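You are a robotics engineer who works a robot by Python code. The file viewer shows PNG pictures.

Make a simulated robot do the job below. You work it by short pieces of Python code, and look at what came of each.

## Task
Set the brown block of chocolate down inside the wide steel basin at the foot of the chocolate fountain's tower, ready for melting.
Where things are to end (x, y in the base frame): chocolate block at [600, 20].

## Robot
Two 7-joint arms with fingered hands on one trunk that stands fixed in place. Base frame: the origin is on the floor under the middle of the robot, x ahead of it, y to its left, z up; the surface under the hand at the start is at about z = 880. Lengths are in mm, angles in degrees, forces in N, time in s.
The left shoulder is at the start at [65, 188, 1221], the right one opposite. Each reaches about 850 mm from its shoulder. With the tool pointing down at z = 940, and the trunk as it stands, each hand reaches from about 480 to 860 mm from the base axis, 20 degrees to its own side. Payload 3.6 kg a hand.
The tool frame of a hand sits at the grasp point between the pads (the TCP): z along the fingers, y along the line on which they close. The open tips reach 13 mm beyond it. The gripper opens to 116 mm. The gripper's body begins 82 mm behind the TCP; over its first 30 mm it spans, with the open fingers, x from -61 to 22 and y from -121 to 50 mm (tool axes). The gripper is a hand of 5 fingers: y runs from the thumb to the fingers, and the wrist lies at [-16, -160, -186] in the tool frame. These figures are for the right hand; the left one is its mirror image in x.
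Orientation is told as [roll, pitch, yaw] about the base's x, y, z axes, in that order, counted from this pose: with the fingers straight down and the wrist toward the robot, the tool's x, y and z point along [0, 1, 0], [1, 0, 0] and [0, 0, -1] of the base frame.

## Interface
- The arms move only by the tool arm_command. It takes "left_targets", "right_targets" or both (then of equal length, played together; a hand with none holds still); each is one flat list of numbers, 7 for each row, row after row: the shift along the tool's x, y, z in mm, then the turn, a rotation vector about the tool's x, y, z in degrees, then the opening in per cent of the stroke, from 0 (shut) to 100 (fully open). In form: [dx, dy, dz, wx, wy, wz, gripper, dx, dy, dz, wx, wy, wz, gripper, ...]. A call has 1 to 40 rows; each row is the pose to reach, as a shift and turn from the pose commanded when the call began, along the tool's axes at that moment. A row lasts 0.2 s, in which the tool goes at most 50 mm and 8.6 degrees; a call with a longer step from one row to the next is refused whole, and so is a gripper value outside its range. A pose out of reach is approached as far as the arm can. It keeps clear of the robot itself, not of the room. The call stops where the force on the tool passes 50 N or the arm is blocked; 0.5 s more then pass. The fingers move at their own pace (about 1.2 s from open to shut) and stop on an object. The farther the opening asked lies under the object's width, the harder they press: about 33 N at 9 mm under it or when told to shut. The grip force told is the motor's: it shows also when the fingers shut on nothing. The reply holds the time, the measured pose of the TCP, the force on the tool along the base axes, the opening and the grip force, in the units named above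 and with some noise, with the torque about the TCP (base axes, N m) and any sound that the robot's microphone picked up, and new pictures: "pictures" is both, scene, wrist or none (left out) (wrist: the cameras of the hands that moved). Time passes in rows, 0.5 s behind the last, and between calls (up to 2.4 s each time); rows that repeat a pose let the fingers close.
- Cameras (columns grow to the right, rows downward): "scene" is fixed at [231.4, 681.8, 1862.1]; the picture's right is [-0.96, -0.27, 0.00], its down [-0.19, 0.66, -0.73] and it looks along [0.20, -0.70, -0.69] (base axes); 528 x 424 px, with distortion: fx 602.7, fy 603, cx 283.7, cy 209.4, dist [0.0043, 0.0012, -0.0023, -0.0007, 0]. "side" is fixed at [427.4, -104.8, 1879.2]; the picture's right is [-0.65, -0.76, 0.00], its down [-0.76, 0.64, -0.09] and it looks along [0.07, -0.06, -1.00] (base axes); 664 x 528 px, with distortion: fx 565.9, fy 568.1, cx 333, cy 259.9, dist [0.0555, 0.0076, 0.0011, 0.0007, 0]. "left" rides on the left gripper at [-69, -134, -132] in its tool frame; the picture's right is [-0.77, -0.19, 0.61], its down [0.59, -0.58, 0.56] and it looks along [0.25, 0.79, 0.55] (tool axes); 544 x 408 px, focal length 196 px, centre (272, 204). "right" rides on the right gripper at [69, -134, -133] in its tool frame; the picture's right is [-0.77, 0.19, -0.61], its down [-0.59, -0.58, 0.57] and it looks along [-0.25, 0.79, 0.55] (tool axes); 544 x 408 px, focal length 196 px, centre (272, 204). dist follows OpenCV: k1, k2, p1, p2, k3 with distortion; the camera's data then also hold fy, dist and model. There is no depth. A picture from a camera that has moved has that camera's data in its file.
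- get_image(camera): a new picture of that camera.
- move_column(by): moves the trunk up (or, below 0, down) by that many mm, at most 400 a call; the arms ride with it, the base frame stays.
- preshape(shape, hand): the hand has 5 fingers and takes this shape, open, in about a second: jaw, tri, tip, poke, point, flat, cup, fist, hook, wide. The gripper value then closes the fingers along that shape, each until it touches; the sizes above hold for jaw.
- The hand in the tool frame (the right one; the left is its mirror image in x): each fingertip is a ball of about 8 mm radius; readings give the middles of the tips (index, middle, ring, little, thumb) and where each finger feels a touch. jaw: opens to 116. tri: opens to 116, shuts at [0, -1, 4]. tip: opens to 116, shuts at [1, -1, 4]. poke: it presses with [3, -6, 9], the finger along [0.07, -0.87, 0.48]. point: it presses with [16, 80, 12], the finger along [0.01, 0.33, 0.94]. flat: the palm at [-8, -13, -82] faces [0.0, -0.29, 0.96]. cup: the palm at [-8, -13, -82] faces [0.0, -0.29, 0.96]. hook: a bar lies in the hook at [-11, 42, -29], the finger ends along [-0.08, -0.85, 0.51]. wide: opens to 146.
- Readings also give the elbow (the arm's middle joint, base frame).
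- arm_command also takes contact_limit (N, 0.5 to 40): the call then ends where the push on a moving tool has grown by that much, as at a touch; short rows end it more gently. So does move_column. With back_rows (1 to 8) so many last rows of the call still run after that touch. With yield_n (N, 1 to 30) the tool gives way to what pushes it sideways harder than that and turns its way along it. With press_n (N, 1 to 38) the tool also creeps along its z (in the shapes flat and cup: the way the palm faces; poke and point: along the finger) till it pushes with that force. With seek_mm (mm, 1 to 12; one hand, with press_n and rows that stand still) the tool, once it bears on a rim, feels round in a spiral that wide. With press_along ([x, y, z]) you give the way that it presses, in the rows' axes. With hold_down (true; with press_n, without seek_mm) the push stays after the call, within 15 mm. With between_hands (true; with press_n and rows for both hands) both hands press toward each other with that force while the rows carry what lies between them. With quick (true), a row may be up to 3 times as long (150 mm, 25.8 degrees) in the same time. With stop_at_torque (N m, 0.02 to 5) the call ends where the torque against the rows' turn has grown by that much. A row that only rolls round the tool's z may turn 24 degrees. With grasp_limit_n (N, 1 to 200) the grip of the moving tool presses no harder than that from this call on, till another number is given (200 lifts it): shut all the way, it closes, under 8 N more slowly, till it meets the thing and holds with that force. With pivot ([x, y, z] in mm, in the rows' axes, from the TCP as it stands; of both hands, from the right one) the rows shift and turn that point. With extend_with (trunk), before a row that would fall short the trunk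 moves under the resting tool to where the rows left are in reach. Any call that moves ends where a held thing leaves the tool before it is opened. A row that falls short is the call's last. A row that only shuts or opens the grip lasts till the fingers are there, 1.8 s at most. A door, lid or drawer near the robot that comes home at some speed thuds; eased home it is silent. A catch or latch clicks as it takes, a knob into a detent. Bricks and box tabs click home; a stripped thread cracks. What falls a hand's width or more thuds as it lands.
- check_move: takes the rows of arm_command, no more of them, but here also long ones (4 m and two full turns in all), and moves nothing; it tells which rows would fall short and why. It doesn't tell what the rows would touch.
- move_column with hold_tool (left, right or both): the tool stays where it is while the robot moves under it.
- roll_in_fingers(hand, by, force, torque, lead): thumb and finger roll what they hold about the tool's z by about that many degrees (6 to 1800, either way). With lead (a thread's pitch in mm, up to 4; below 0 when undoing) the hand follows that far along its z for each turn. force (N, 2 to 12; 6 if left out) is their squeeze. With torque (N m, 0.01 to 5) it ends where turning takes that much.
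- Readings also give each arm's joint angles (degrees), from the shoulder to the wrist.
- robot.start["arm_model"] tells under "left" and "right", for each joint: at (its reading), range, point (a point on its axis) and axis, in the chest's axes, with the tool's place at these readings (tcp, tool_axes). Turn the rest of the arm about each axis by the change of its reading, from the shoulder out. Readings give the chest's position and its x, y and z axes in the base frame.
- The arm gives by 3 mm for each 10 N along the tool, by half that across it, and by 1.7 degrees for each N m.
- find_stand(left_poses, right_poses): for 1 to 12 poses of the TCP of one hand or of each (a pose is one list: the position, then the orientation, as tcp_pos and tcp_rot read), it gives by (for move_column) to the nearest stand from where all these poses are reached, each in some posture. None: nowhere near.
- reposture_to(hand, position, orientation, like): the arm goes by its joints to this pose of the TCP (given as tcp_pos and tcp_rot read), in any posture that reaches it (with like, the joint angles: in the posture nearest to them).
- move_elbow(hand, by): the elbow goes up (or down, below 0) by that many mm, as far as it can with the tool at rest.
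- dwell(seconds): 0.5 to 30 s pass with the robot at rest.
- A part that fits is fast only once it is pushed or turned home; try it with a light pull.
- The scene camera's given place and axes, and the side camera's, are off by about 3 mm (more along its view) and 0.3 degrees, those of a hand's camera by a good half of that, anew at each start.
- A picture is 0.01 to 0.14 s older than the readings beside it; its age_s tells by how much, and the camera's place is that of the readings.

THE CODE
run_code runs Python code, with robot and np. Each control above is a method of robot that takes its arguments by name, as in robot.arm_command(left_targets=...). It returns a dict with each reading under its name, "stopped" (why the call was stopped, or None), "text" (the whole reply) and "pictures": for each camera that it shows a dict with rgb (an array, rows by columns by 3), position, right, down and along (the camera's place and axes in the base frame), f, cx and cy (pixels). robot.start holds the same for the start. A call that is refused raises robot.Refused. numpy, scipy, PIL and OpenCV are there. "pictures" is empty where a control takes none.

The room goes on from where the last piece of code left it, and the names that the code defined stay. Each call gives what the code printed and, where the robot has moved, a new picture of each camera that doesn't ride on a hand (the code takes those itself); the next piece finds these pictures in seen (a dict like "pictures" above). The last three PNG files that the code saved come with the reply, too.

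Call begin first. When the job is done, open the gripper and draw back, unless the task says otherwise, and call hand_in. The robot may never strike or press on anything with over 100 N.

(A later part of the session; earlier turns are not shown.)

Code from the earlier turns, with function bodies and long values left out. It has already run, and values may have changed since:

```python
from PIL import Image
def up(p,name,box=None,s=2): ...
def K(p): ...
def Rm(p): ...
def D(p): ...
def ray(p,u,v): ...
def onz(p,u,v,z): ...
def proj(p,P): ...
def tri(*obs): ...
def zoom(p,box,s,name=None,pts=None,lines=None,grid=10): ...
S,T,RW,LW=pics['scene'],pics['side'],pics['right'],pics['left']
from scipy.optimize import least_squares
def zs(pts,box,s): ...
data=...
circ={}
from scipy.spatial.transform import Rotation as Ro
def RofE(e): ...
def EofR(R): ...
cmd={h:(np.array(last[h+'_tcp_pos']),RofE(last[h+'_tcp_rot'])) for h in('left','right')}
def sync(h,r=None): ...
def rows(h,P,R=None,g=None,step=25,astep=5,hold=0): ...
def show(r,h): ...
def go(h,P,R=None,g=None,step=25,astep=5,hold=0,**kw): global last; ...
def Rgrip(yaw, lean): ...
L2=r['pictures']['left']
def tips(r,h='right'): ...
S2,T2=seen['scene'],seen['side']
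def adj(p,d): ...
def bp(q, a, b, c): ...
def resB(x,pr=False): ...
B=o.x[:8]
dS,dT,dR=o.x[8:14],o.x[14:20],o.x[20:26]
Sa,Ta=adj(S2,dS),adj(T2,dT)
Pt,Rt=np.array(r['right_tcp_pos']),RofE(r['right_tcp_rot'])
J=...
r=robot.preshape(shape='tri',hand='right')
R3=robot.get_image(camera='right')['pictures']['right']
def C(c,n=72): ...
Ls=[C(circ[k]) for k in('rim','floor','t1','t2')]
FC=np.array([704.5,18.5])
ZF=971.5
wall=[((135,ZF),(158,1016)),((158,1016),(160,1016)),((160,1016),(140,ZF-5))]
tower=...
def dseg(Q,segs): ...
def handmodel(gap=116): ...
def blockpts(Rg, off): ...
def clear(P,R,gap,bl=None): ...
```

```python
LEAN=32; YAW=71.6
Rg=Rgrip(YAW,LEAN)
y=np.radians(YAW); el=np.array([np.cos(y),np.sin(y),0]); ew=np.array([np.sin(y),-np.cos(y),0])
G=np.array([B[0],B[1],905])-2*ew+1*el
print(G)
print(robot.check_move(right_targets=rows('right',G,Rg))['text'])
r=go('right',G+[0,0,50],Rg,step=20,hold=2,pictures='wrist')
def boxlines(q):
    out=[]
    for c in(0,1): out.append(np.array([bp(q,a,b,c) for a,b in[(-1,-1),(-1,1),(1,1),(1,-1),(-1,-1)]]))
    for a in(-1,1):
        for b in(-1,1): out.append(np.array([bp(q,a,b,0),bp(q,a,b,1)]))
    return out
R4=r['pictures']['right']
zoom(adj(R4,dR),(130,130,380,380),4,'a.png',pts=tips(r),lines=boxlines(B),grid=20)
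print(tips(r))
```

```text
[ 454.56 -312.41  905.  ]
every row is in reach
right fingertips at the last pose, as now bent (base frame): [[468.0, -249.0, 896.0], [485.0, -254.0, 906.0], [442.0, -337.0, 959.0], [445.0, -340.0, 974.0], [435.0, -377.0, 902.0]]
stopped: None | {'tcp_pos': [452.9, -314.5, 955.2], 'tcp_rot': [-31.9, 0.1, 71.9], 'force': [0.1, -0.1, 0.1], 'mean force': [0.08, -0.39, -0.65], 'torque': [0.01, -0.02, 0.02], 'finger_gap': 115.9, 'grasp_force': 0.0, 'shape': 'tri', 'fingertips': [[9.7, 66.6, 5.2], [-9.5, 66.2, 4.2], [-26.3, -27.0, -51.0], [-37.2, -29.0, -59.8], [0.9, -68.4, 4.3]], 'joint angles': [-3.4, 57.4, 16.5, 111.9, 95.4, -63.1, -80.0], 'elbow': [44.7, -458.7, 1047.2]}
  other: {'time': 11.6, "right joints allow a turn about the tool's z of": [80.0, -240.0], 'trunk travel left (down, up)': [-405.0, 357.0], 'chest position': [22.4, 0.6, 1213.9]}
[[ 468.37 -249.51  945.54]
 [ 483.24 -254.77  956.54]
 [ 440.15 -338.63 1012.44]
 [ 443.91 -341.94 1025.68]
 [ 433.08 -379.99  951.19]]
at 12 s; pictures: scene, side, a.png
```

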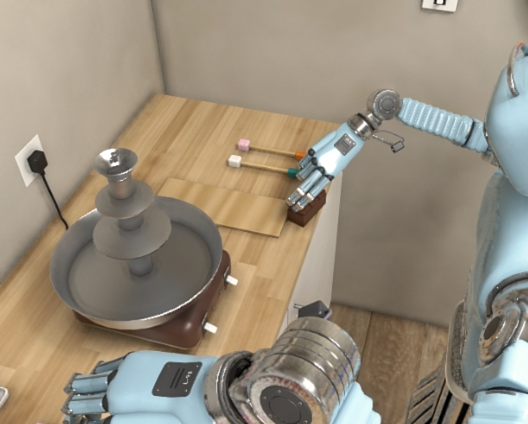

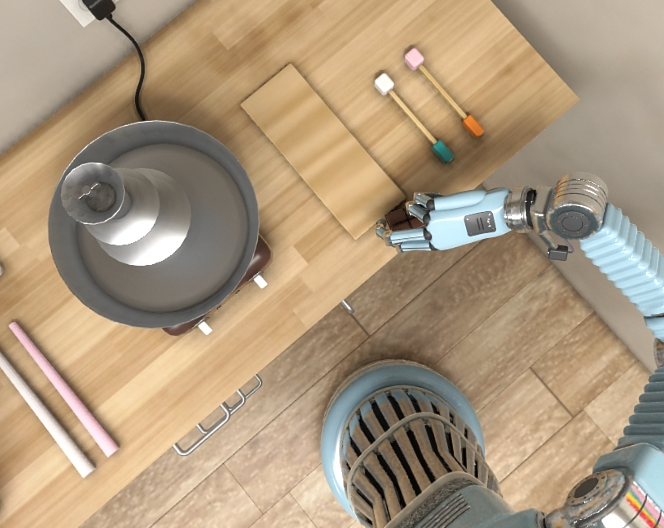

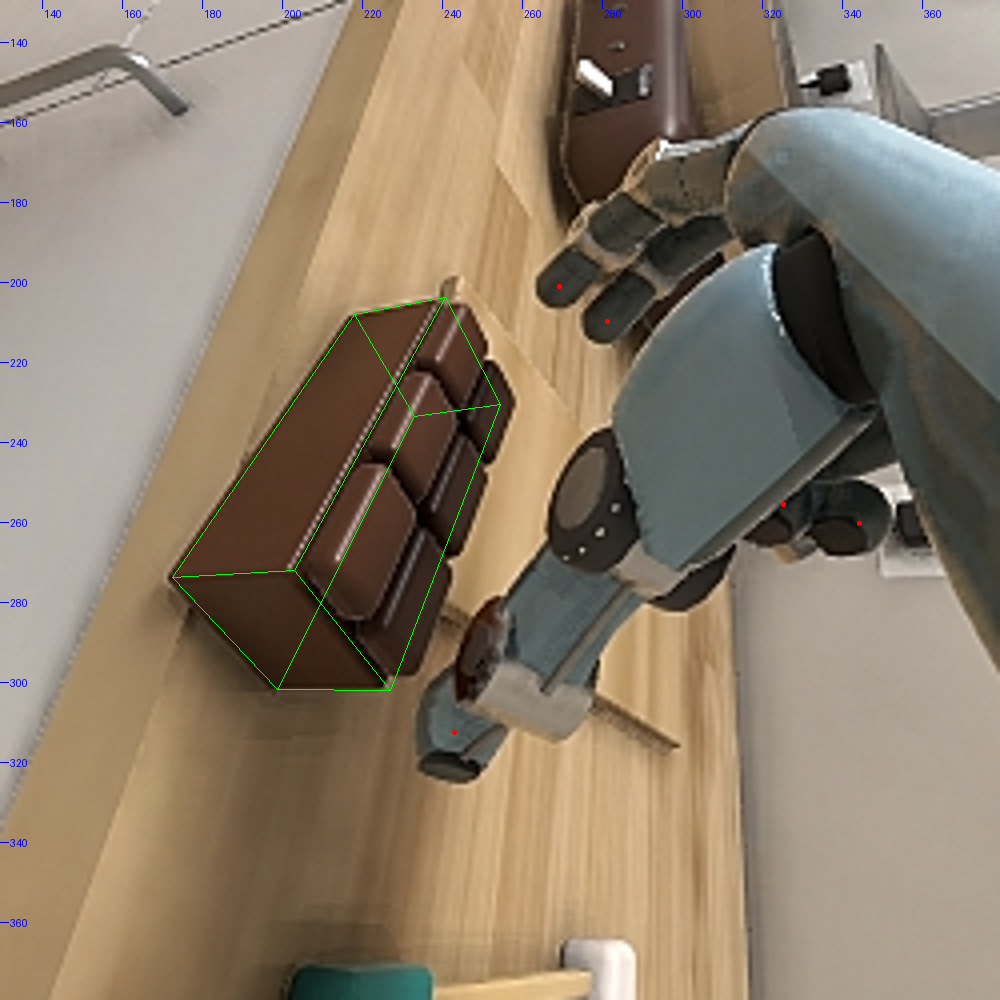

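```python
off=np.array([1.6,1.9,0])
r=go('right',G+off+[0,0,42],Rg)
r=go('right',G+off,Rg,step=6,hold=2,contact_limit=4,pictures='wrist')
R5=r['pictures']['right']
zoom(adj(R5,dR),(130,130,380,380),4,'a.png',pts=tips(r),lines=boxlines(B),grid=20)
tp=tips(r); print(tp); print('along',(tp-bp(B,0,0,0))@el,'across',(tp-bp(B,0,0,0))@ew,'h',tp[:,2]-B[5])
```

```text
stopped: None | {'tcp_pos': [455.2, -311.5, 946.6], 'tcp_rot': [-31.7, 0.1, 71.9], 'force': [0.5, 0.6, 0.0], 'torque': [0.02, -0.05, 0.02], 'finger_gap': 115.9, 'grasp_force': 0.0, 'shape': 'tri', 'fingertips': [[9.7, 66.6, 5.2], [-9.5, 66.2, 4.2], [-26.3, -27.0, -51.0], [-37.2, -29.0, -59.8], [0.9, -68.4, 4.3]], 'joint angles': [-3.0, 56.8, 15.2, 111.4, 94.6, -62.5, -80.5], 'elbow': [45.2, -454.7, 1046.1]}
  other: {'time': 12.2, "right joints allow a turn about the tool's z of": [80.0, -240.0], 'trunk travel left (down, up)': [-405.0, 357.0], 'chest position': [22.6, 0.5, 1213.9]}
stopped: None | {'tcp_pos': [455.9, -311.8, 905.3], 'tcp_rot': [-31.7, 0.1, 71.9], 'force': [0.8, 0.1, 0.1], 'mean force': [-0.15, -0.56, 0.68], 'torque': [0.02, 0.02, 0.01], 'finger_gap': 115.9, 'grasp_force': 0.0, 'shape': 'tri', 'fingertips': [[9.7, 66.6, 5.2], [-9.5, 66.2, 4.2], [-26.3, -27.0, -51.0], [-37.2, -29.0, -59.8], [0.9, -68.4, 4.3]], 'touch': [None, None, None, None, [5.1, -50.2, -26.0]], 'joint angles': [-3.6, 53.1, 12.0, 107.9, 92.7, -60.6, -86.1], 'elbow': [38.8, -444.5, 1028.8]}
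  other: {'time': 14.4, "right joints allow a turn about the tool's z of": [70.0, -240.0], 'trunk travel left (down, up)': [-405.0, 357.0], 'chest position': [22.4, 0.5, 1213.9]}
[[ 471.34 -246.8   895.66]
 [ 486.25 -252.07  906.6 ]
 [ 443.34 -335.99  962.56]
 [ 447.14 -339.32  975.78]
 [ 436.07 -377.29  901.29]]
along [ 68.56  68.26 -24.92 -26.87 -66.39] across [-6.79  9.02 -5.2  -0.54  0.93] h [12.77 23.71 79.67 92.89 18.4 ]
at 14 s; pictures: scene, side, a.png
```

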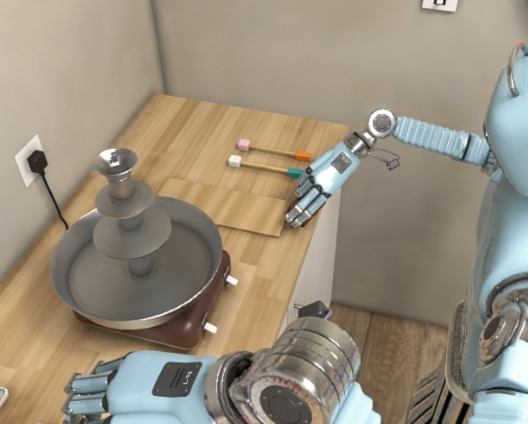

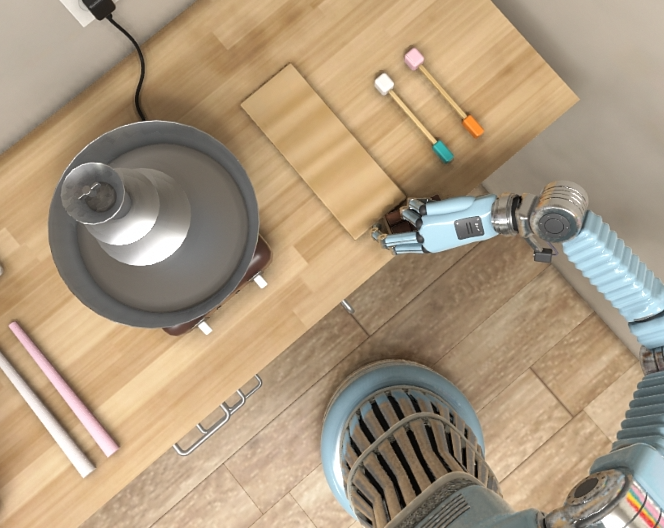

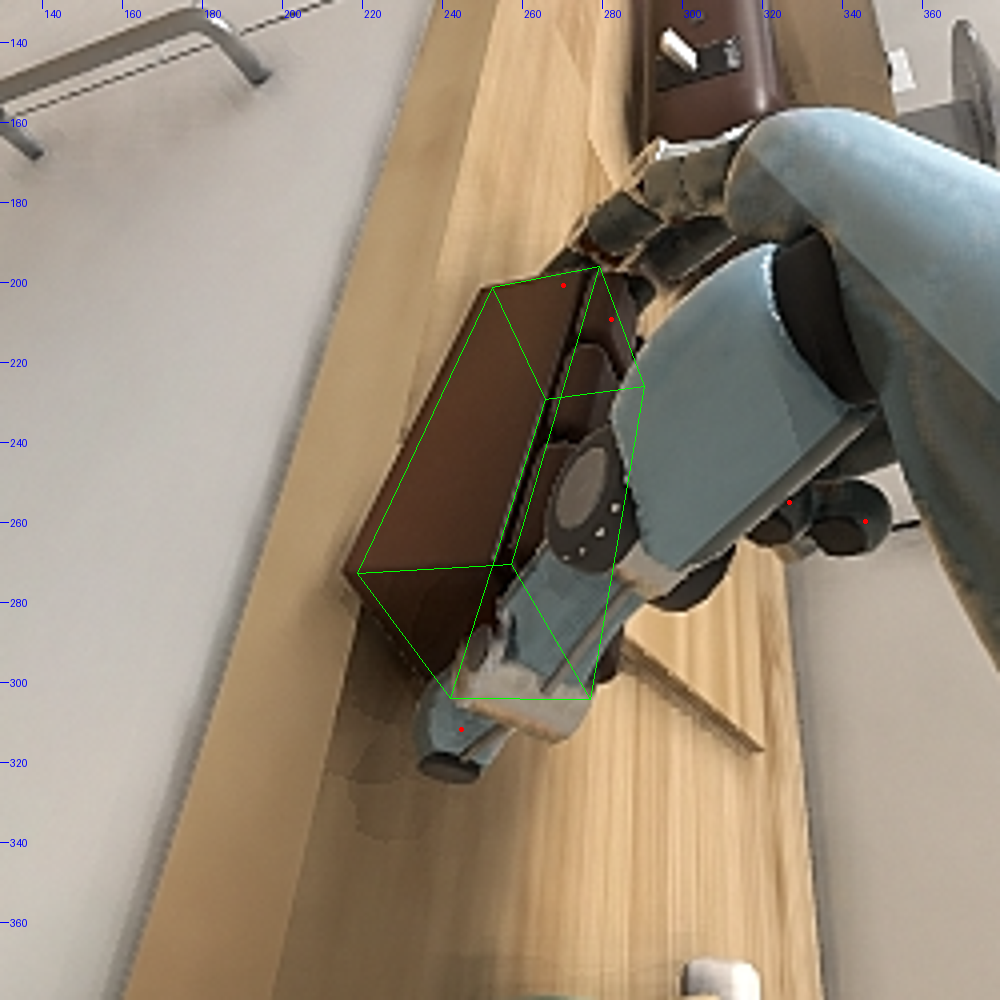

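```python
r=go('right',G+off+[0,0,12]-1*el,Rg,step=6,hold=2,pictures='wrist')
R6=r['pictures']['right']
zoom(adj(R6,dR),(180,170,320,340),6,'a.png',pts=tips(r),lines=boxlines(B),grid=10)
def handmodel(gap=116):
    s=(116-gap)/2
    ch={'idx':[(13,8,-83,11),(11,55-s*.4,-50,10),(10,66-s*.75,-20,9),(9.5,66-s,5,8)],
    'mid':[(-11,13,-85,11),(-11,68-s*.4,-55,10),(-10,75-s*.75,-22,9),(-9.5,66-s,4,8)],
    'ring':[(-33,8,-87,11),(-30,22,-37,10),(-28,-8,-32,9),(-26,-27,-51,8)],
    'lit':[(-51,-2,-86,10),(-45,8,-43,9),(-41,-14,-41,8),(-37,-29,-60,8)],
    'hypo':[(-50,-5,-87,11),(-45,-75,-102,16),(-25,-110,-140,30),(-16,-160,-186,45)],
    'then':[(13,8,-83,11),(5,-70,-105,19)],
    'thumb':[(1,-68+s,4,9),(2,-67+s*.75,-17,12),(3,-52+s*.45,-46,14),(0,-70,-100,20)],
    'cam':[(0,-130,-150,8),(69,-134,-133,20)]}
    P=[];N=[]
    for k,c in ch.items():
        c=np.array(c,float)
        for i in range(len(c)-1):
            for t in np.linspace(0,1,9): P.append(c[i]*(1-t)+c[i+1]*t); N.append(k+str(i))
    return np.array(P),N
fm=lambda d:{k:(float(v[0]),v[1]) for k,v in d.items()}
for lean in (32,36,40):
    Rq=Rgrip(90,lean); bl=blockpts(Rq,[2,0,-29])
    print('lean',lean)
    for dz in (0,15,30,45,60):
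        best=max(((min(v[0] for v in clear(np.array([x,18.5,ZF+29+dz]),Rq,98,bl).values()),x) for x in range(570 if dz<50 else 560,625)))
        print('  ',dz,best[1],fm(clear(np.array([best[1],18.5,ZF+29+dz]),Rq,98,bl)))
    print('   open @605',fm(clear(np.array([605,18.5,ZF+29]),Rq,112,bl)))
```

```text
stopped: None | {'tcp_pos': [455.2, -312.4, 917.2], 'tcp_rot': [-31.7, 0.1, 72.0], 'force': [-0.7, 0.1, -0.8], 'mean force': [0.05, 0.05, 0.36], 'torque': [0.0, -0.02, 0.02], 'finger_gap': 115.9, 'grasp_force': 0.3, 'shape': 'tri', 'fingertips': [[9.7, 66.6, 5.2], [-9.5, 66.2, 4.2], [-26.3, -27.0, -51.0], [-37.2, -29.0, -59.8], [0.9, -68.4, 4.3]], 'joint angles': [-3.6, 54.2, 13.0, 109.1, 93.2, -61.2, -84.5], 'elbow': [42.8, -449.3, 1033.5]}
  other: {'time': 15.5, "right joints allow a turn about the tool's z of": [80.0, -240.0], 'trunk travel left (down, up)': [-405.0, 357.0], 'chest position': [22.4, 0.6, 1213.9]}
lean 32
   0 607 {'wall': (13.4, 'idx1'), 'tower': (7.2, 'lit0'), 'bw': (7.2, ''), 'bt': (51.0, '')}
   15 602 {'wall': (16.3, 'idx1'), 'tower': (8.7, 'lit0'), 'bw': (9.2, ''), 'bt': (46.2, '')}
   30 602 {'wall': (24.6, 'idx2'), 'tower': (15.7, 'lit1'), 'bw': (16.1, ''), 'bt': (31.5, '')}
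   45 598 {'wall': (30.2, 'idx2'), 'tower': (24.3, 'ring1'), 'bw': (19.7, ''), 'bt': (19.6, '')}
   60 589 {'wall': (34.8, 'idx2'), 'tower': (39.9, 'ring1'), 'bw': (20.5, ''), 'bt': (21.0, '')}
   open @605 {'wall': (9.7, 'idx1'), 'tower': (9.0, 'lit0'), 'bw': (5.4, ''), 'bt': (53.0, '')}
lean 36
   0 609 {'wall': (12.4, 'idx1'), 'tower': (9.2, 'lit0'), 'bw': (9.1, ''), 'bt': (49.0, '')}
   15 604 {'wall': (16.5, 'idx1'), 'tower': (11.1, 'lit0'), 'bw': (10.8, ''), 'bt': (45.9, '')}
   30 604 {'wall': (25.1, 'idx2'), 'tower': (17.8, 'ring1'), 'bw': (17.7, ''), 'bt': (31.1, '')}
   45 598 {'wall': (30.2, 'idx2'), 'tower': (27.2, 'ring1'), 'bw': (19.7, ''), 'bt': (19.6, '')}
   60 589 {'wall': (34.9, 'idx2'), 'tower': (42.5, 'ring1'), 'bw': (20.5, ''), 'bt': (21.0, '')}
   open @605 {'wall': (8.0, 'idx1'), 'tower': (12.9, 'lit0'), 'bw': (5.4, ''), 'bt': (53.0, '')}
lean 40
   0 611 {'wall': (11.0, 'idx1'), 'tower': (11.1, 'lit0'), 'bw': (10.9, ''), 'bt': (47.0, '')}
   15 607 {'wall': (17.0, 'idx1'), 'tower': (12.5, 'lit0'), 'bw': (13.3, ''), 'bt': (45.6, '')}
   30 606 {'wall': (25.3, 'idx1'), 'tower': (18.8, 'ring1'), 'bw': (19.4, ''), 'bt': (30.8, '')}
   45 598 {'wall': (30.1, 'idx2'), 'tower': (29.9, 'ring1'), 'bw': (19.7, ''), 'bt': (19.6, '')}
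   60 589 {'wall': (35.0, 'idx2'), 'tower': (42.9, 'mid2'), 'bw': (20.5, ''), 'bt': (21.0, '')}
   open @605 {'wall': (5.6, 'idx1'), 'tower': (16.4, 'lit0'), 'bw': (5.4, ''), 'bt': (53.0, '')}
at 16 s; pictures: scene, side, a.png
```

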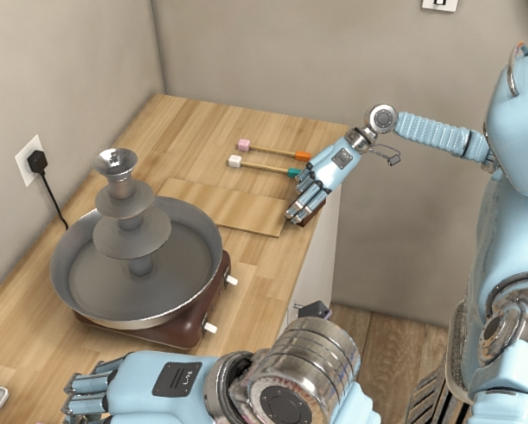

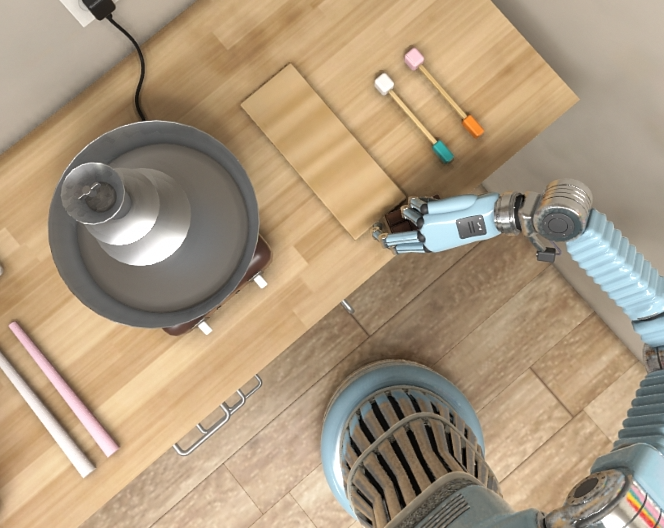

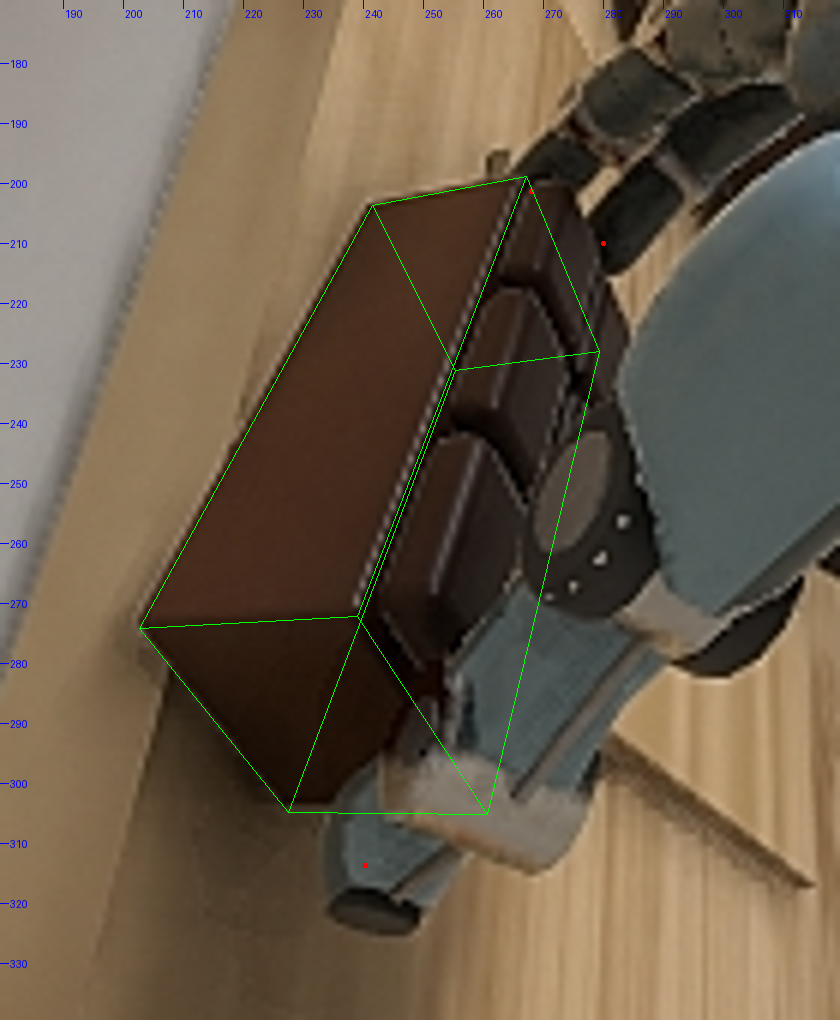

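```python
LEAN=35; Rg=Rgrip(YAW-0.3,LEAN+0.3)
r=go('right',G+off+[0,0,6.5]-1.2*el-0.5*ew,Rg,step=4,astep=2,hold=2)
tp=tips(r); print('along',(tp-bp(B,0,0,0))@el,'across',(tp-bp(B,0,0,0))@ew,'h',tp[:,2]-B[5])
r=go('right',cmd['right'][0],g=90,hold=1,grasp_limit_n=6)
r=go('right',cmd['right'][0],g=60,hold=3,grasp_limit_n=6)
tp=tips(r); print('along',(tp-bp(B,0,0,0))@el,'across',(tp-bp(B,0,0,0))@ew,'h',tp[:,2]-B[5])
R7=robot.get_image(camera='right')['pictures']['right']
zoom(adj(R7,dR),(180,170,320,340),6,'a.png',pts=tips(r),lines=boxlines(B),grid=10)
```

```text
stopped: None | {'tcp_pos': [453.4, -313.6, 911.8], 'tcp_rot': [-35.3, -0.1, 71.5], 'force': [-0.8, -0.4, -0.2], 'mean force': [0.24, -0.39, -0.21], 'torque': [-0.01, 0.01, -0.02], 'finger_gap': 115.9, 'grasp_force': 0.0, 'shape': 'tri', 'fingertips': [[9.7, 66.6, 5.2], [-9.5, 66.2, 4.2], [-26.3, -27.0, -51.0], [-37.2, -29.0, -59.8], [0.9, -68.4, 4.3]], 'joint angles': [-5.9, 51.9, 13.7, 110.4, 91.7, -58.4, -87.7], 'elbow': [26.8, -444.5, 1024.4]}
  other: {'time': 16.5, "right joints allow a turn about the tool's z of": [70.0, -230.0], 'trunk travel left (down, up)': [-405.0, 357.0], 'chest position': [22.6, 0.5, 1213.9]}
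along [ 66.13  65.69 -27.58 -29.61 -68.89] across [ -7.52   7.57 -10.78  -6.97  -1.09] h [19.18 31.09 85.68 99.16 24.76]
stopped: None | {'tcp_pos': [453.2, -313.5, 911.9], 'tcp_rot': [-35.3, -0.1, 71.6], 'force': [0.4, 0.7, 0.8], 'mean force': [0.29, 0.42, 0.17], 'torque': [0.0, -0.01, 0.0], 'finger_gap': 104.9, 'grasp_force': 0.1, 'shape': 'tri', 'fingertips': [[9.4, 60.5, 5.2], [-9.5, 60.3, 3.1], [-26.3, -27.0, -51.0], [-37.2, -29.0, -59.8], [-0.3, -60.9, 4.5]], 'joint angles': [-5.9, 51.9, 13.7, 110.4, 91.7, -58.4, -87.7], 'elbow': [26.8, -444.5, 1024.4]}
  other: {'time': 17.2, "right joints allow a turn about the tool's z of": [70.0, -230.0], 'trunk travel left (down, up)': [-405.0, 357.0], 'chest position': [22.5, 0.6, 1213.9]}
stopped: None | {'tcp_pos': [454.6, -311.7, 912.3], 'tcp_rot': [-35.3, -0.1, 71.6], 'force': [-0.2, 1.0, 0.5], 'mean force': [-0.3, 0.18, 0.31], 'torque': [0.01, -0.01, -0.02], 'finger_gap': 97.6, 'grasp_force': 5.9, 'shape': 'tri', 'fingertips': [[9.4, 56.9, 3.8], [-10.6, 56.7, 4.6], [-25.8, -27.7, -61.1], [-37.8, -28.1, -70.3], [0.1, -59.4, 5.6]], 'touch': [[10.5, 51.2, 5.0], [-9.4, 50.7, 4.3], None, None, [2.9, -47.0, -18.3]], 'joint angles': [-5.9, 51.9, 13.7, 110.5, 91.7, -58.4, -87.6], 'elbow': [29.9, -444.1, 1024.5]}
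  other: {'time': 18.9, "right joints allow a turn about the tool's z of": [70.0, -230.0], 'trunk travel left (down, up)': [-405.0, 357.0], 'chest position': [22.4, 0.7, 1213.9]}
along [ 58.6   58.39 -26.12 -26.55 -57.7 ] across [ -7.66   9.12 -16.44 -11.96   0.97] h [ 20.98  31.88  94.14 108.58  24.68]
at 19 s; pictures: scene, side, a.png
```

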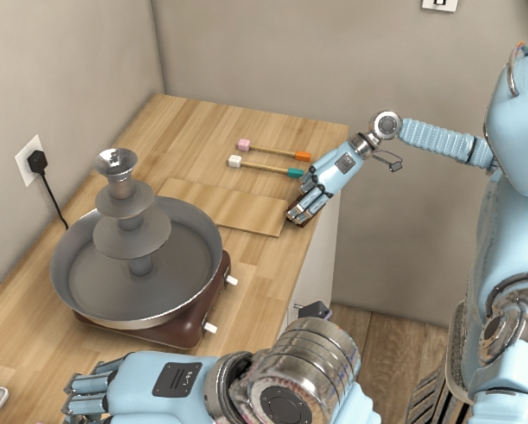

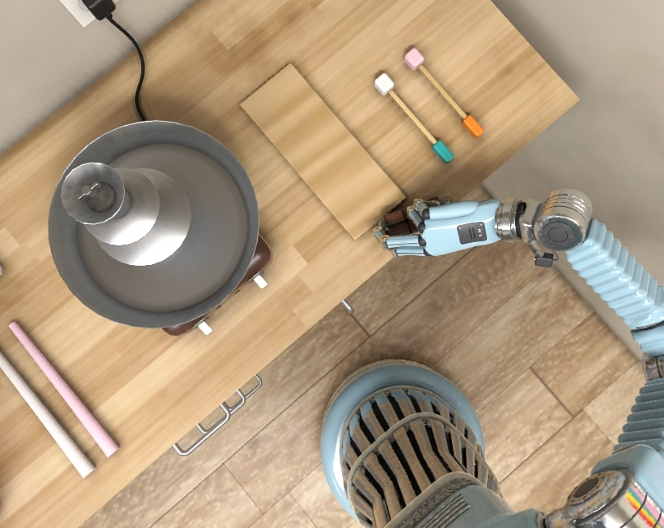

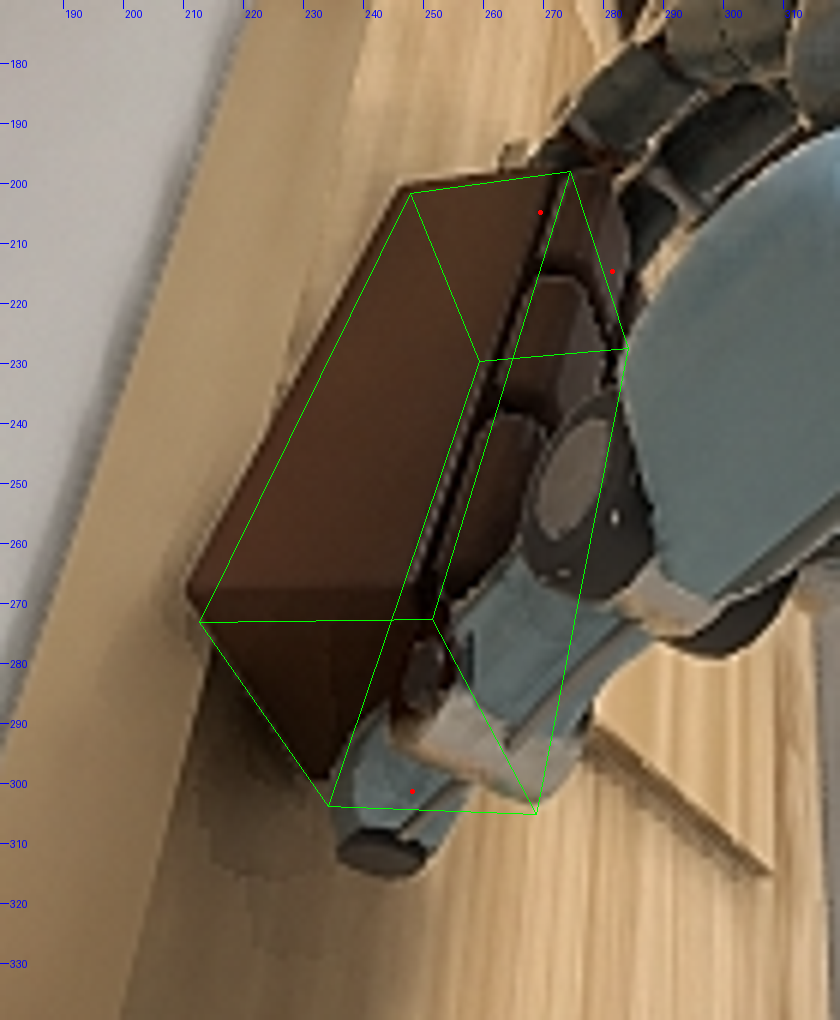

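```python
r=go('right',cmd['right'][0],g=55,hold=3,grasp_limit_n=15)
Ra_=robot.get_image(camera='right')['pictures']['right']
r=go('right',cmd['right'][0]+[0,0,15],step=4,hold=3,pictures='wrist')
R8=r['pictures']['right']
a=zoom(Ra_,(180,170,320,340),5); b=zoom(R8,(180,170,320,340),5)
def side_by(ims,name):
    im=Image.new('RGB',(sum(i.width for i in ims),max(i.height for i in ims))); x=0
    for i in ims: im.paste(i,(x,0)); x+=i.width
    im.save(name)
side_by([a,b],'a.png')
```

```text
stopped: None | {'tcp_pos': [454.6, -311.4, 912.6], 'tcp_rot': [-35.3, -0.1, 71.6], 'force': [-0.5, 1.8, 2.3], 'mean force': [-0.35, 0.33, 1.42], 'torque': [0.02, -0.04, 0.03], 'finger_gap': 98.1, 'grasp_force': 14.9, 'shape': 'tri', 'fingertips': [[9.6, 57.0, 4.3], [-9.9, 55.9, 5.1], [-26.0, -25.3, -64.9], [-38.6, -27.5, -72.2], [0.5, -55.9, 5.8]], 'touch': [[9.3, 50.9, 4.0], [-10.0, 50.7, 3.8], None, None, [2.8, -47.2, -17.8]], 'joint angles': [-5.9, 52.0, 13.7, 110.6, 91.7, -58.5, -87.6], 'elbow': [29.9, -444.1, 1024.5]}
  other: {'time': 20.2, "right joints allow a turn about the tool's z of": [70.0, -230.0], 'trunk travel left (down, up)': [-405.0, 357.0], 'chest position': [22.4, 0.9, 1213.9]}
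stopped: None | {'tcp_pos': [456.5, -312.1, 927.0], 'tcp_rot': [-35.3, 0.0, 71.6], 'force': [-0.1, 0.4, -2.6], 'mean force': [-0.05, 0.11, -2.46], 'torque': [0.03, -0.06, 0.01], 'finger_gap': 98.0, 'grasp_force': 14.9, 'shape': 'tri', 'fingertips': [[11.2, 56.2, 4.8], [-10.3, 55.2, 4.6], [-26.1, -24.0, -65.3], [-38.6, -27.5, -72.2], [-0.1, -58.6, 5.7]], 'touch': [[9.7, 51.3, 4.2], [-9.5, 50.3, 5.1], None, None, [3.5, -47.1, -16.6]], 'joint angles': [-5.5, 53.4, 14.9, 111.6, 92.3, -59.2, -85.5], 'elbow': [31.6, -447.3, 1030.0]}
  other: {'time': 21.6, "right joints allow a turn about the tool's z of": [70.0, -230.0], 'trunk travel left (down, up)': [-405.0, 357.0], 'chest position': [22.6, 0.4, 1213.9]}
at 22 s; pictures: scene, side, a.png
```

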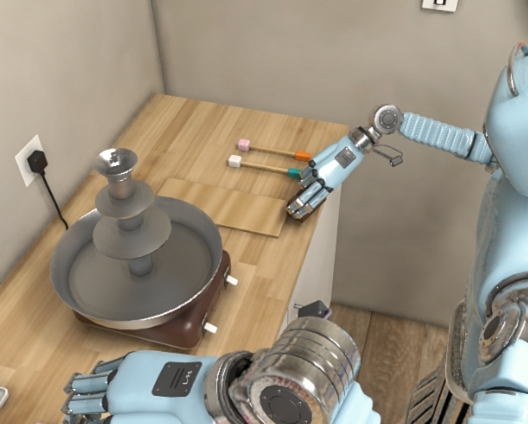

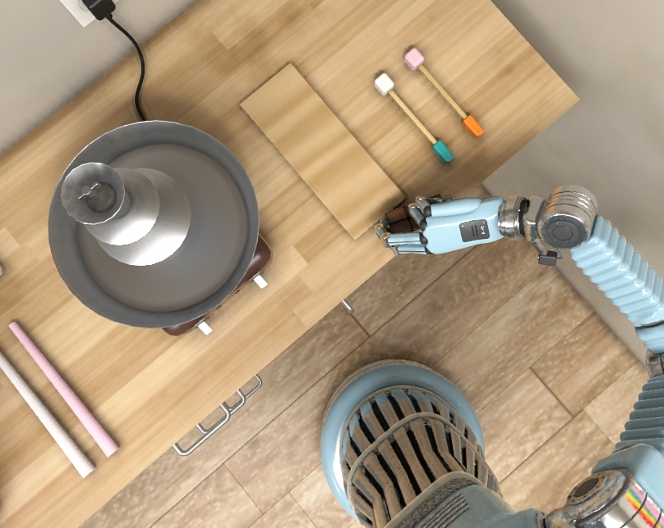

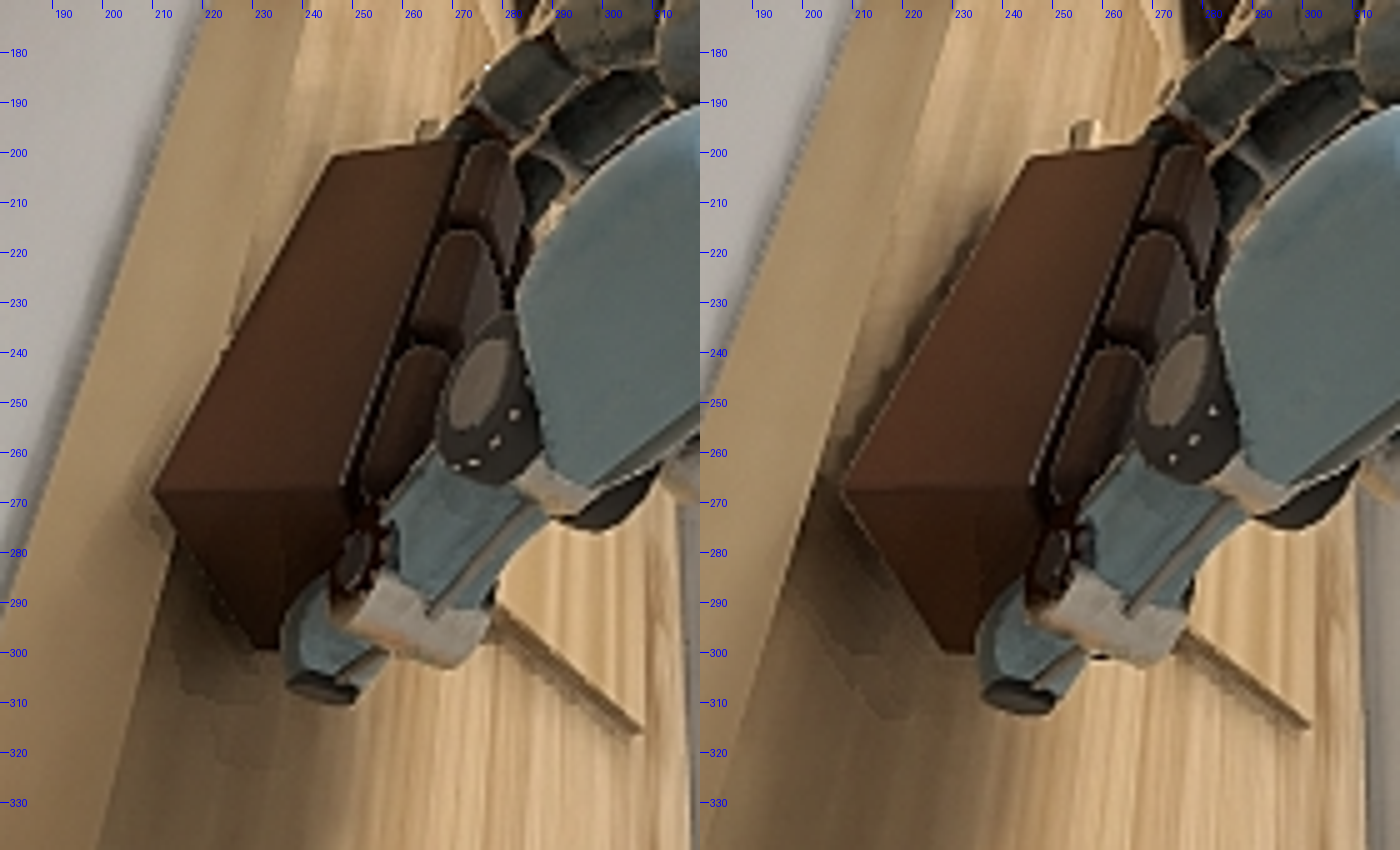

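```python
r=robot.dwell(seconds=6); last=r; show(r,'right')
R9=robot.get_image(camera='right')['pictures']['right']
side_by([zoom(R8,(180,170,320,340),5),zoom(R9,(180,170,320,340),5)],'a.png')
```

```text
stopped: None | {'tcp_pos': [456.5, -312.1, 926.9], 'tcp_rot': [-35.3, -0.1, 71.6], 'force': [-0.2, 0.3, -1.7], 'mean force': [-0.06, -0.15, -2.38], 'torque': [0.03, 0.03, -0.01], 'finger_gap': 98.0, 'grasp_force': 14.7, 'shape': 'tri', 'fingertips': [[10.2, 58.3, 5.0], [-10.5, 56.1, 3.4], [-26.1, -24.0, -65.3], [-38.6, -27.5, -72.2], [-0.1, -58.6, 5.7]], 'touch': [[10.3, 53.2, 4.6], [-7.8, 52.0, 6.5], None, None, [3.5, -45.5, -14.3]], 'joint angles': [-5.5, 53.3, 14.9, 111.6, 92.3, -59.2, -85.5], 'elbow': [29.5, -446.7, 1028.7]}
  other: {'time': 27.6, 'trunk travel left (down, up)': [-405.0, 357.0], 'chest position': [22.6, 0.4, 1213.9]}
at 28 s; pictures: scene, side, a.png
```

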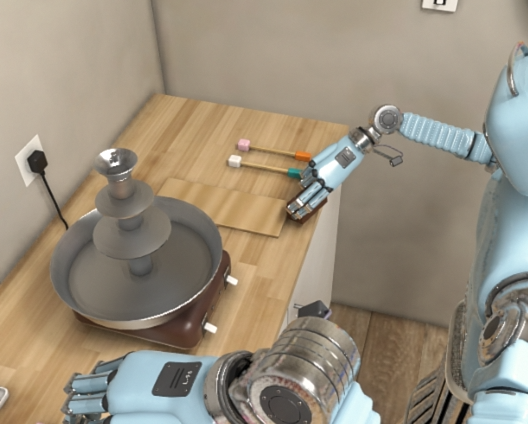

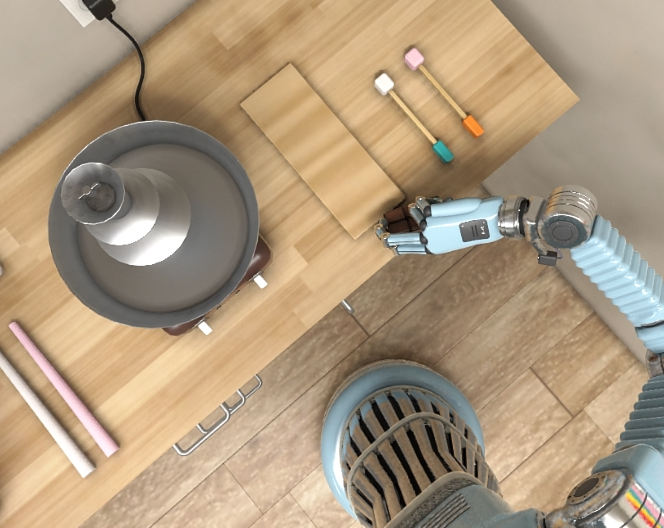

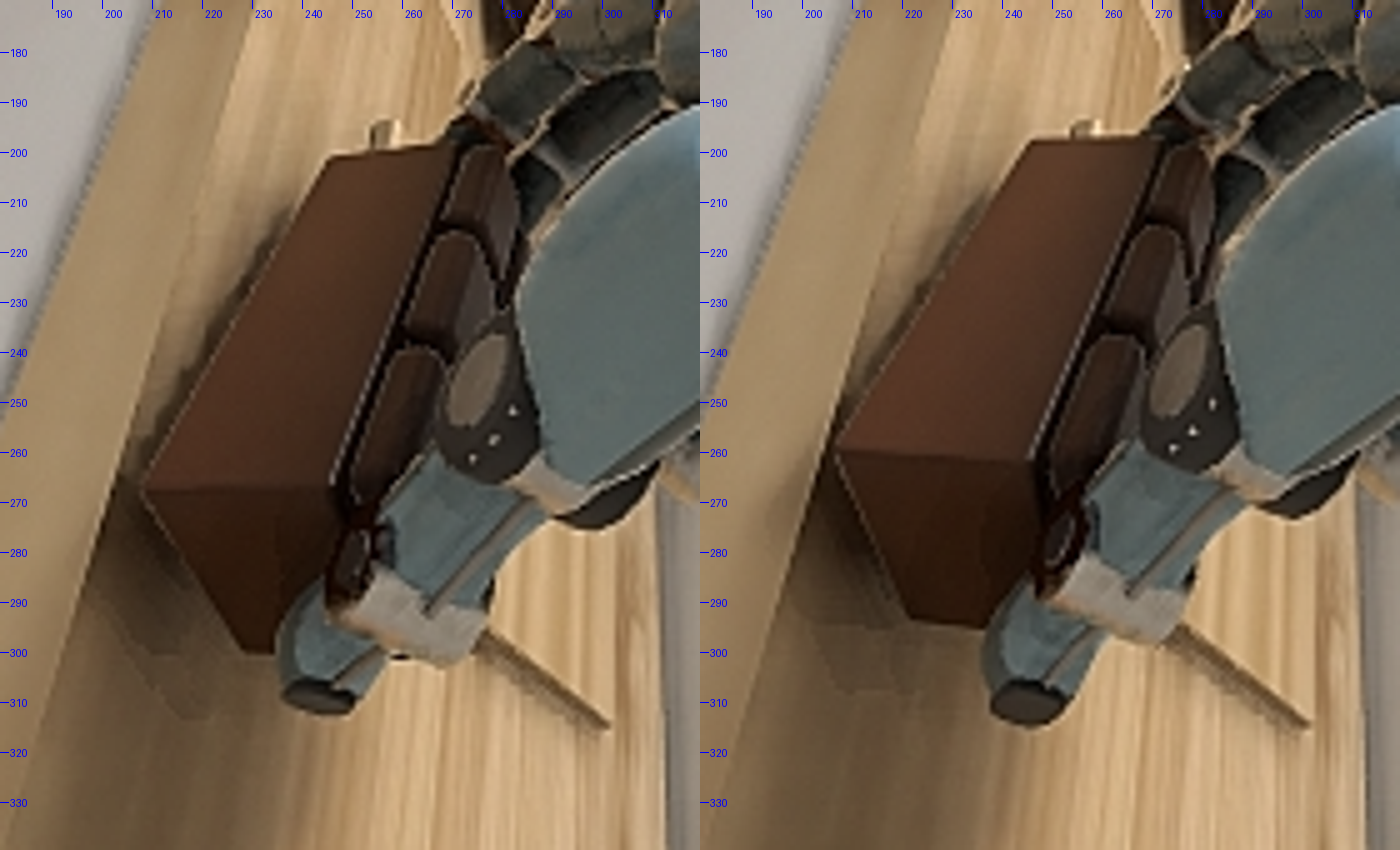

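```python
r9=r
def fitblock(p,obs,x0=None):
    pa=adj(p,dR)
    def pt(x,k):
        loc=np.array([k[1]*B[3]/2,-k[0]*B[4]/2,[0,B[6],B[7]][k[2]]])
        return x[:3]+Ro.from_euler('xyz',x[3:],degrees=True).apply(loc)
    def res(x): return np.concatenate([proj(pa,pt(x,k))[0]-uv for k,uv in obs])
    o=least_squares(res,x0 if x0 is not None else np.r_[456,-312,897,0,0,72.]); return o.x,np.abs(o.fun).max()
z5=lambda x,y:(180+x/5-.5,170+y/5-.5)
print('grip15',fitblock(Ra_,[((-1,1,0),z5(332,157)),((-1,-1,0),z5(151,491)),((-1,-1,1),z5(342,489)),((1,-1,0),z5(256,649)),((-1,1,1),z5(459,140))]))
print('lift',fitblock(R8,[((-1,1,0),z5(329,158)),((-1,-1,0),z5(142,492)),((-1,-1,1),z5(331,486)),((1,-1,0),z5(245,653)),((-1,1,1),z5(455,143))]))
print('dwell',fitblock(R9,[((-1,1,0),z5(332,140)),((-1,-1,0),z5(134,449)),((-1,-1,1),z5(331,461)),((1,-1,0),z5(210,618)),((-1,1,1),z5(460,136))]))
r=robot.dwell(seconds=4); last=r; show(r,'right')
R10=robot.get_image(camera='right')['pictures']['right']
side_by([zoom(R9,(180,170,320,340),5),zoom(R10,(180,170,320,340),5)],'a.png')
```

```text
grip15 (array([ 457.7 , -309.75,  878.32,    0.53,    0.25,   70.6 ]), np.float64(0.38142917977944535))
lift (array([ 458.78, -311.05,  892.97,    0.45,    0.08,   69.81]), np.float64(0.4854476500588021))
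dwell (array([ 455.33, -306.41,  890.37,    7.38,   -0.51,   68.33]), np.float64(0.5855311506477392))
stopped: None | {'tcp_pos': [456.5, -312.1, 926.9], 'tcp_rot': [-35.3, -0.1, 71.6], 'force': [-0.8, 0.0, -1.7], 'mean force': [0.03, -0.09, -2.39], 'torque': [-0.03, 0.01, 0.0], 'finger_gap': 98.7, 'grasp_force': 14.7, 'shape': 'tri', 'fingertips': [[10.2, 58.3, 5.0], [-9.6, 56.0, 5.9], [-26.1, -24.0, -65.3], [-38.6, -27.5, -72.2], [-0.5, -59.5, 4.2]], 'touch': [[10.1, 53.3, 5.0], [-8.0, 52.0, 6.9], None, None, [3.1, -45.0, -12.5]], 'joint angles': [-5.5, 53.3, 14.9, 111.6, 92.3, -59.2, -85.5], 'elbow': [29.5, -446.7, 1028.7]}
  other: {'time': 31.6, 'trunk travel left (down, up)': [-405.0, 357.0], 'chest position': [22.6, 0.4, 1213.9]}
at 32 s; pictures: scene, side, a.png
```

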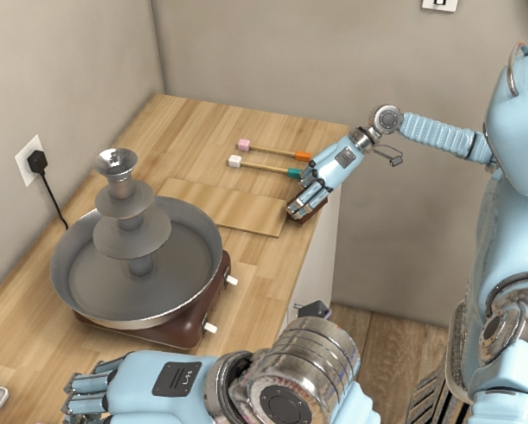

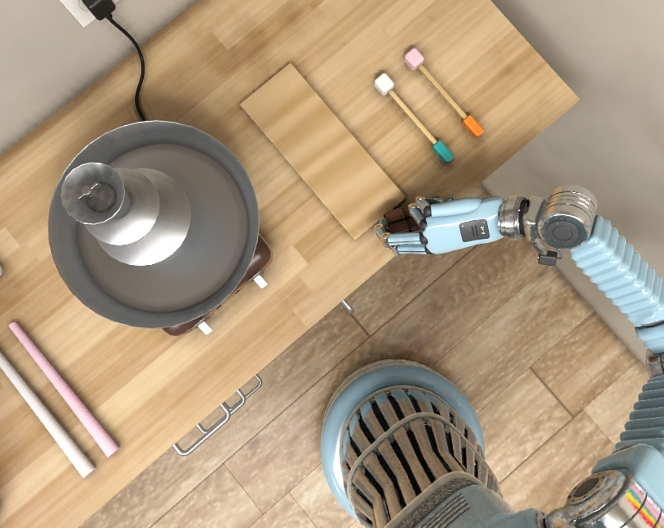

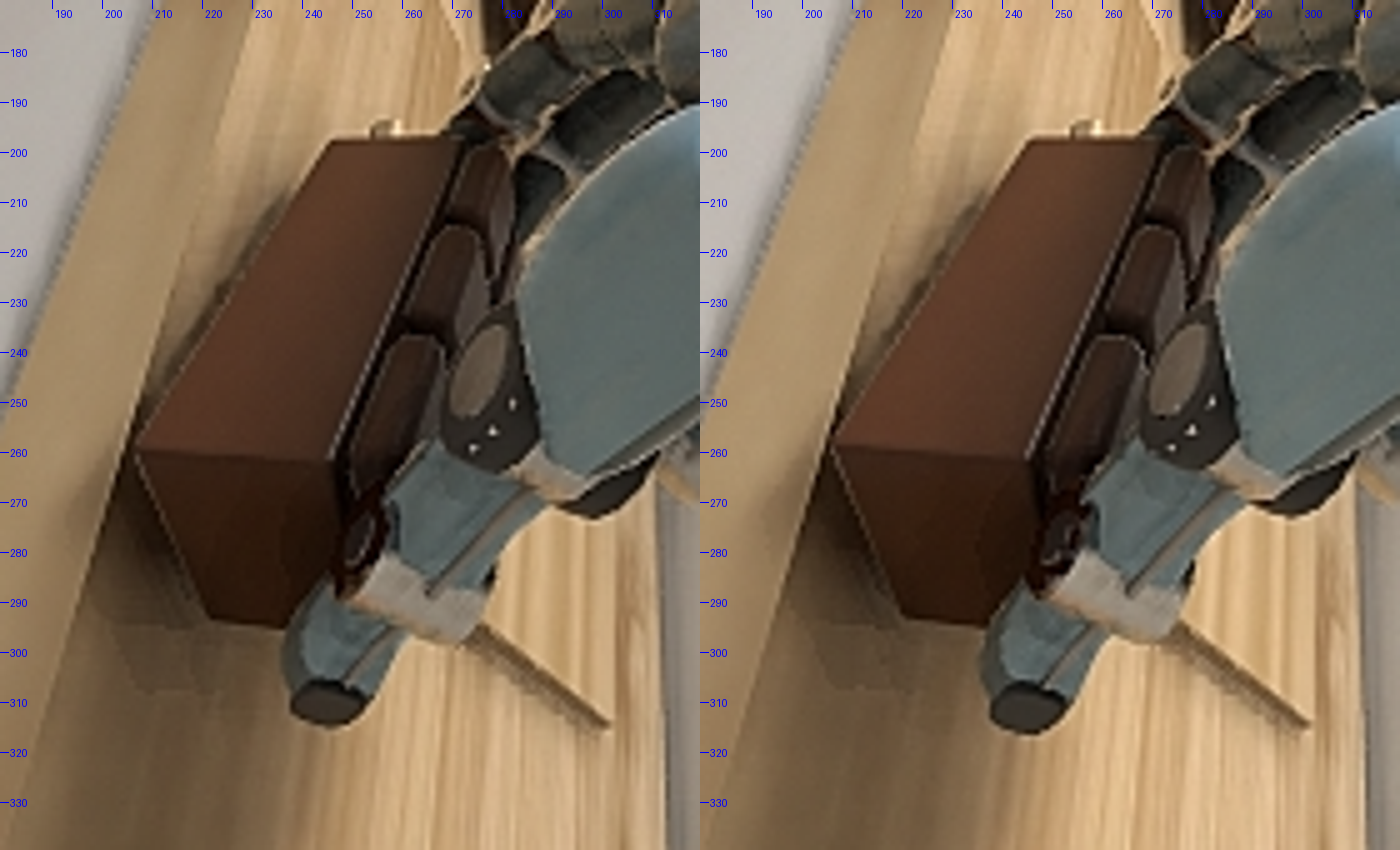

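```python
for i in range(3):
    r=robot.dwell(seconds=4); last=r; print(r['time'],r['right_touch'],r['right_fingertips'][4],r['right_finger_gap'],r['right_mean force'])
R11=robot.get_image(camera='right')['pictures']['right']
side_by([zoom(R10,(180,170,320,340),5),zoom(R11,(180,170,320,340),5)],'a.png')
```

```text
35.6 [[9.9, 52.6, 5.3], [-7.9, 52.1, 7.1], None, None, [2.3, -44.9, -12.8]] [-0.5, -59.5, 4.2] 98.7 [0.04, 0.05, -2.58]
39.6 [[9.1, 51.8, 5.5], [-7.5, 49.3, 6.8], None, None, [2.2, -47.4, -13.5]] [-0.6, -59.3, 5.3] 98.6 [-0.04, 0.05, -2.5]
43.6 [[9.6, 52.0, 5.7], [-8.0, 50.0, 7.0], None, None, [3.0, -46.7, -12.3]] [-0.6, -59.3, 5.3] 98.6 [0.03, -0.08, -2.49]
at 44 s; pictures: scene, side, a.png
```

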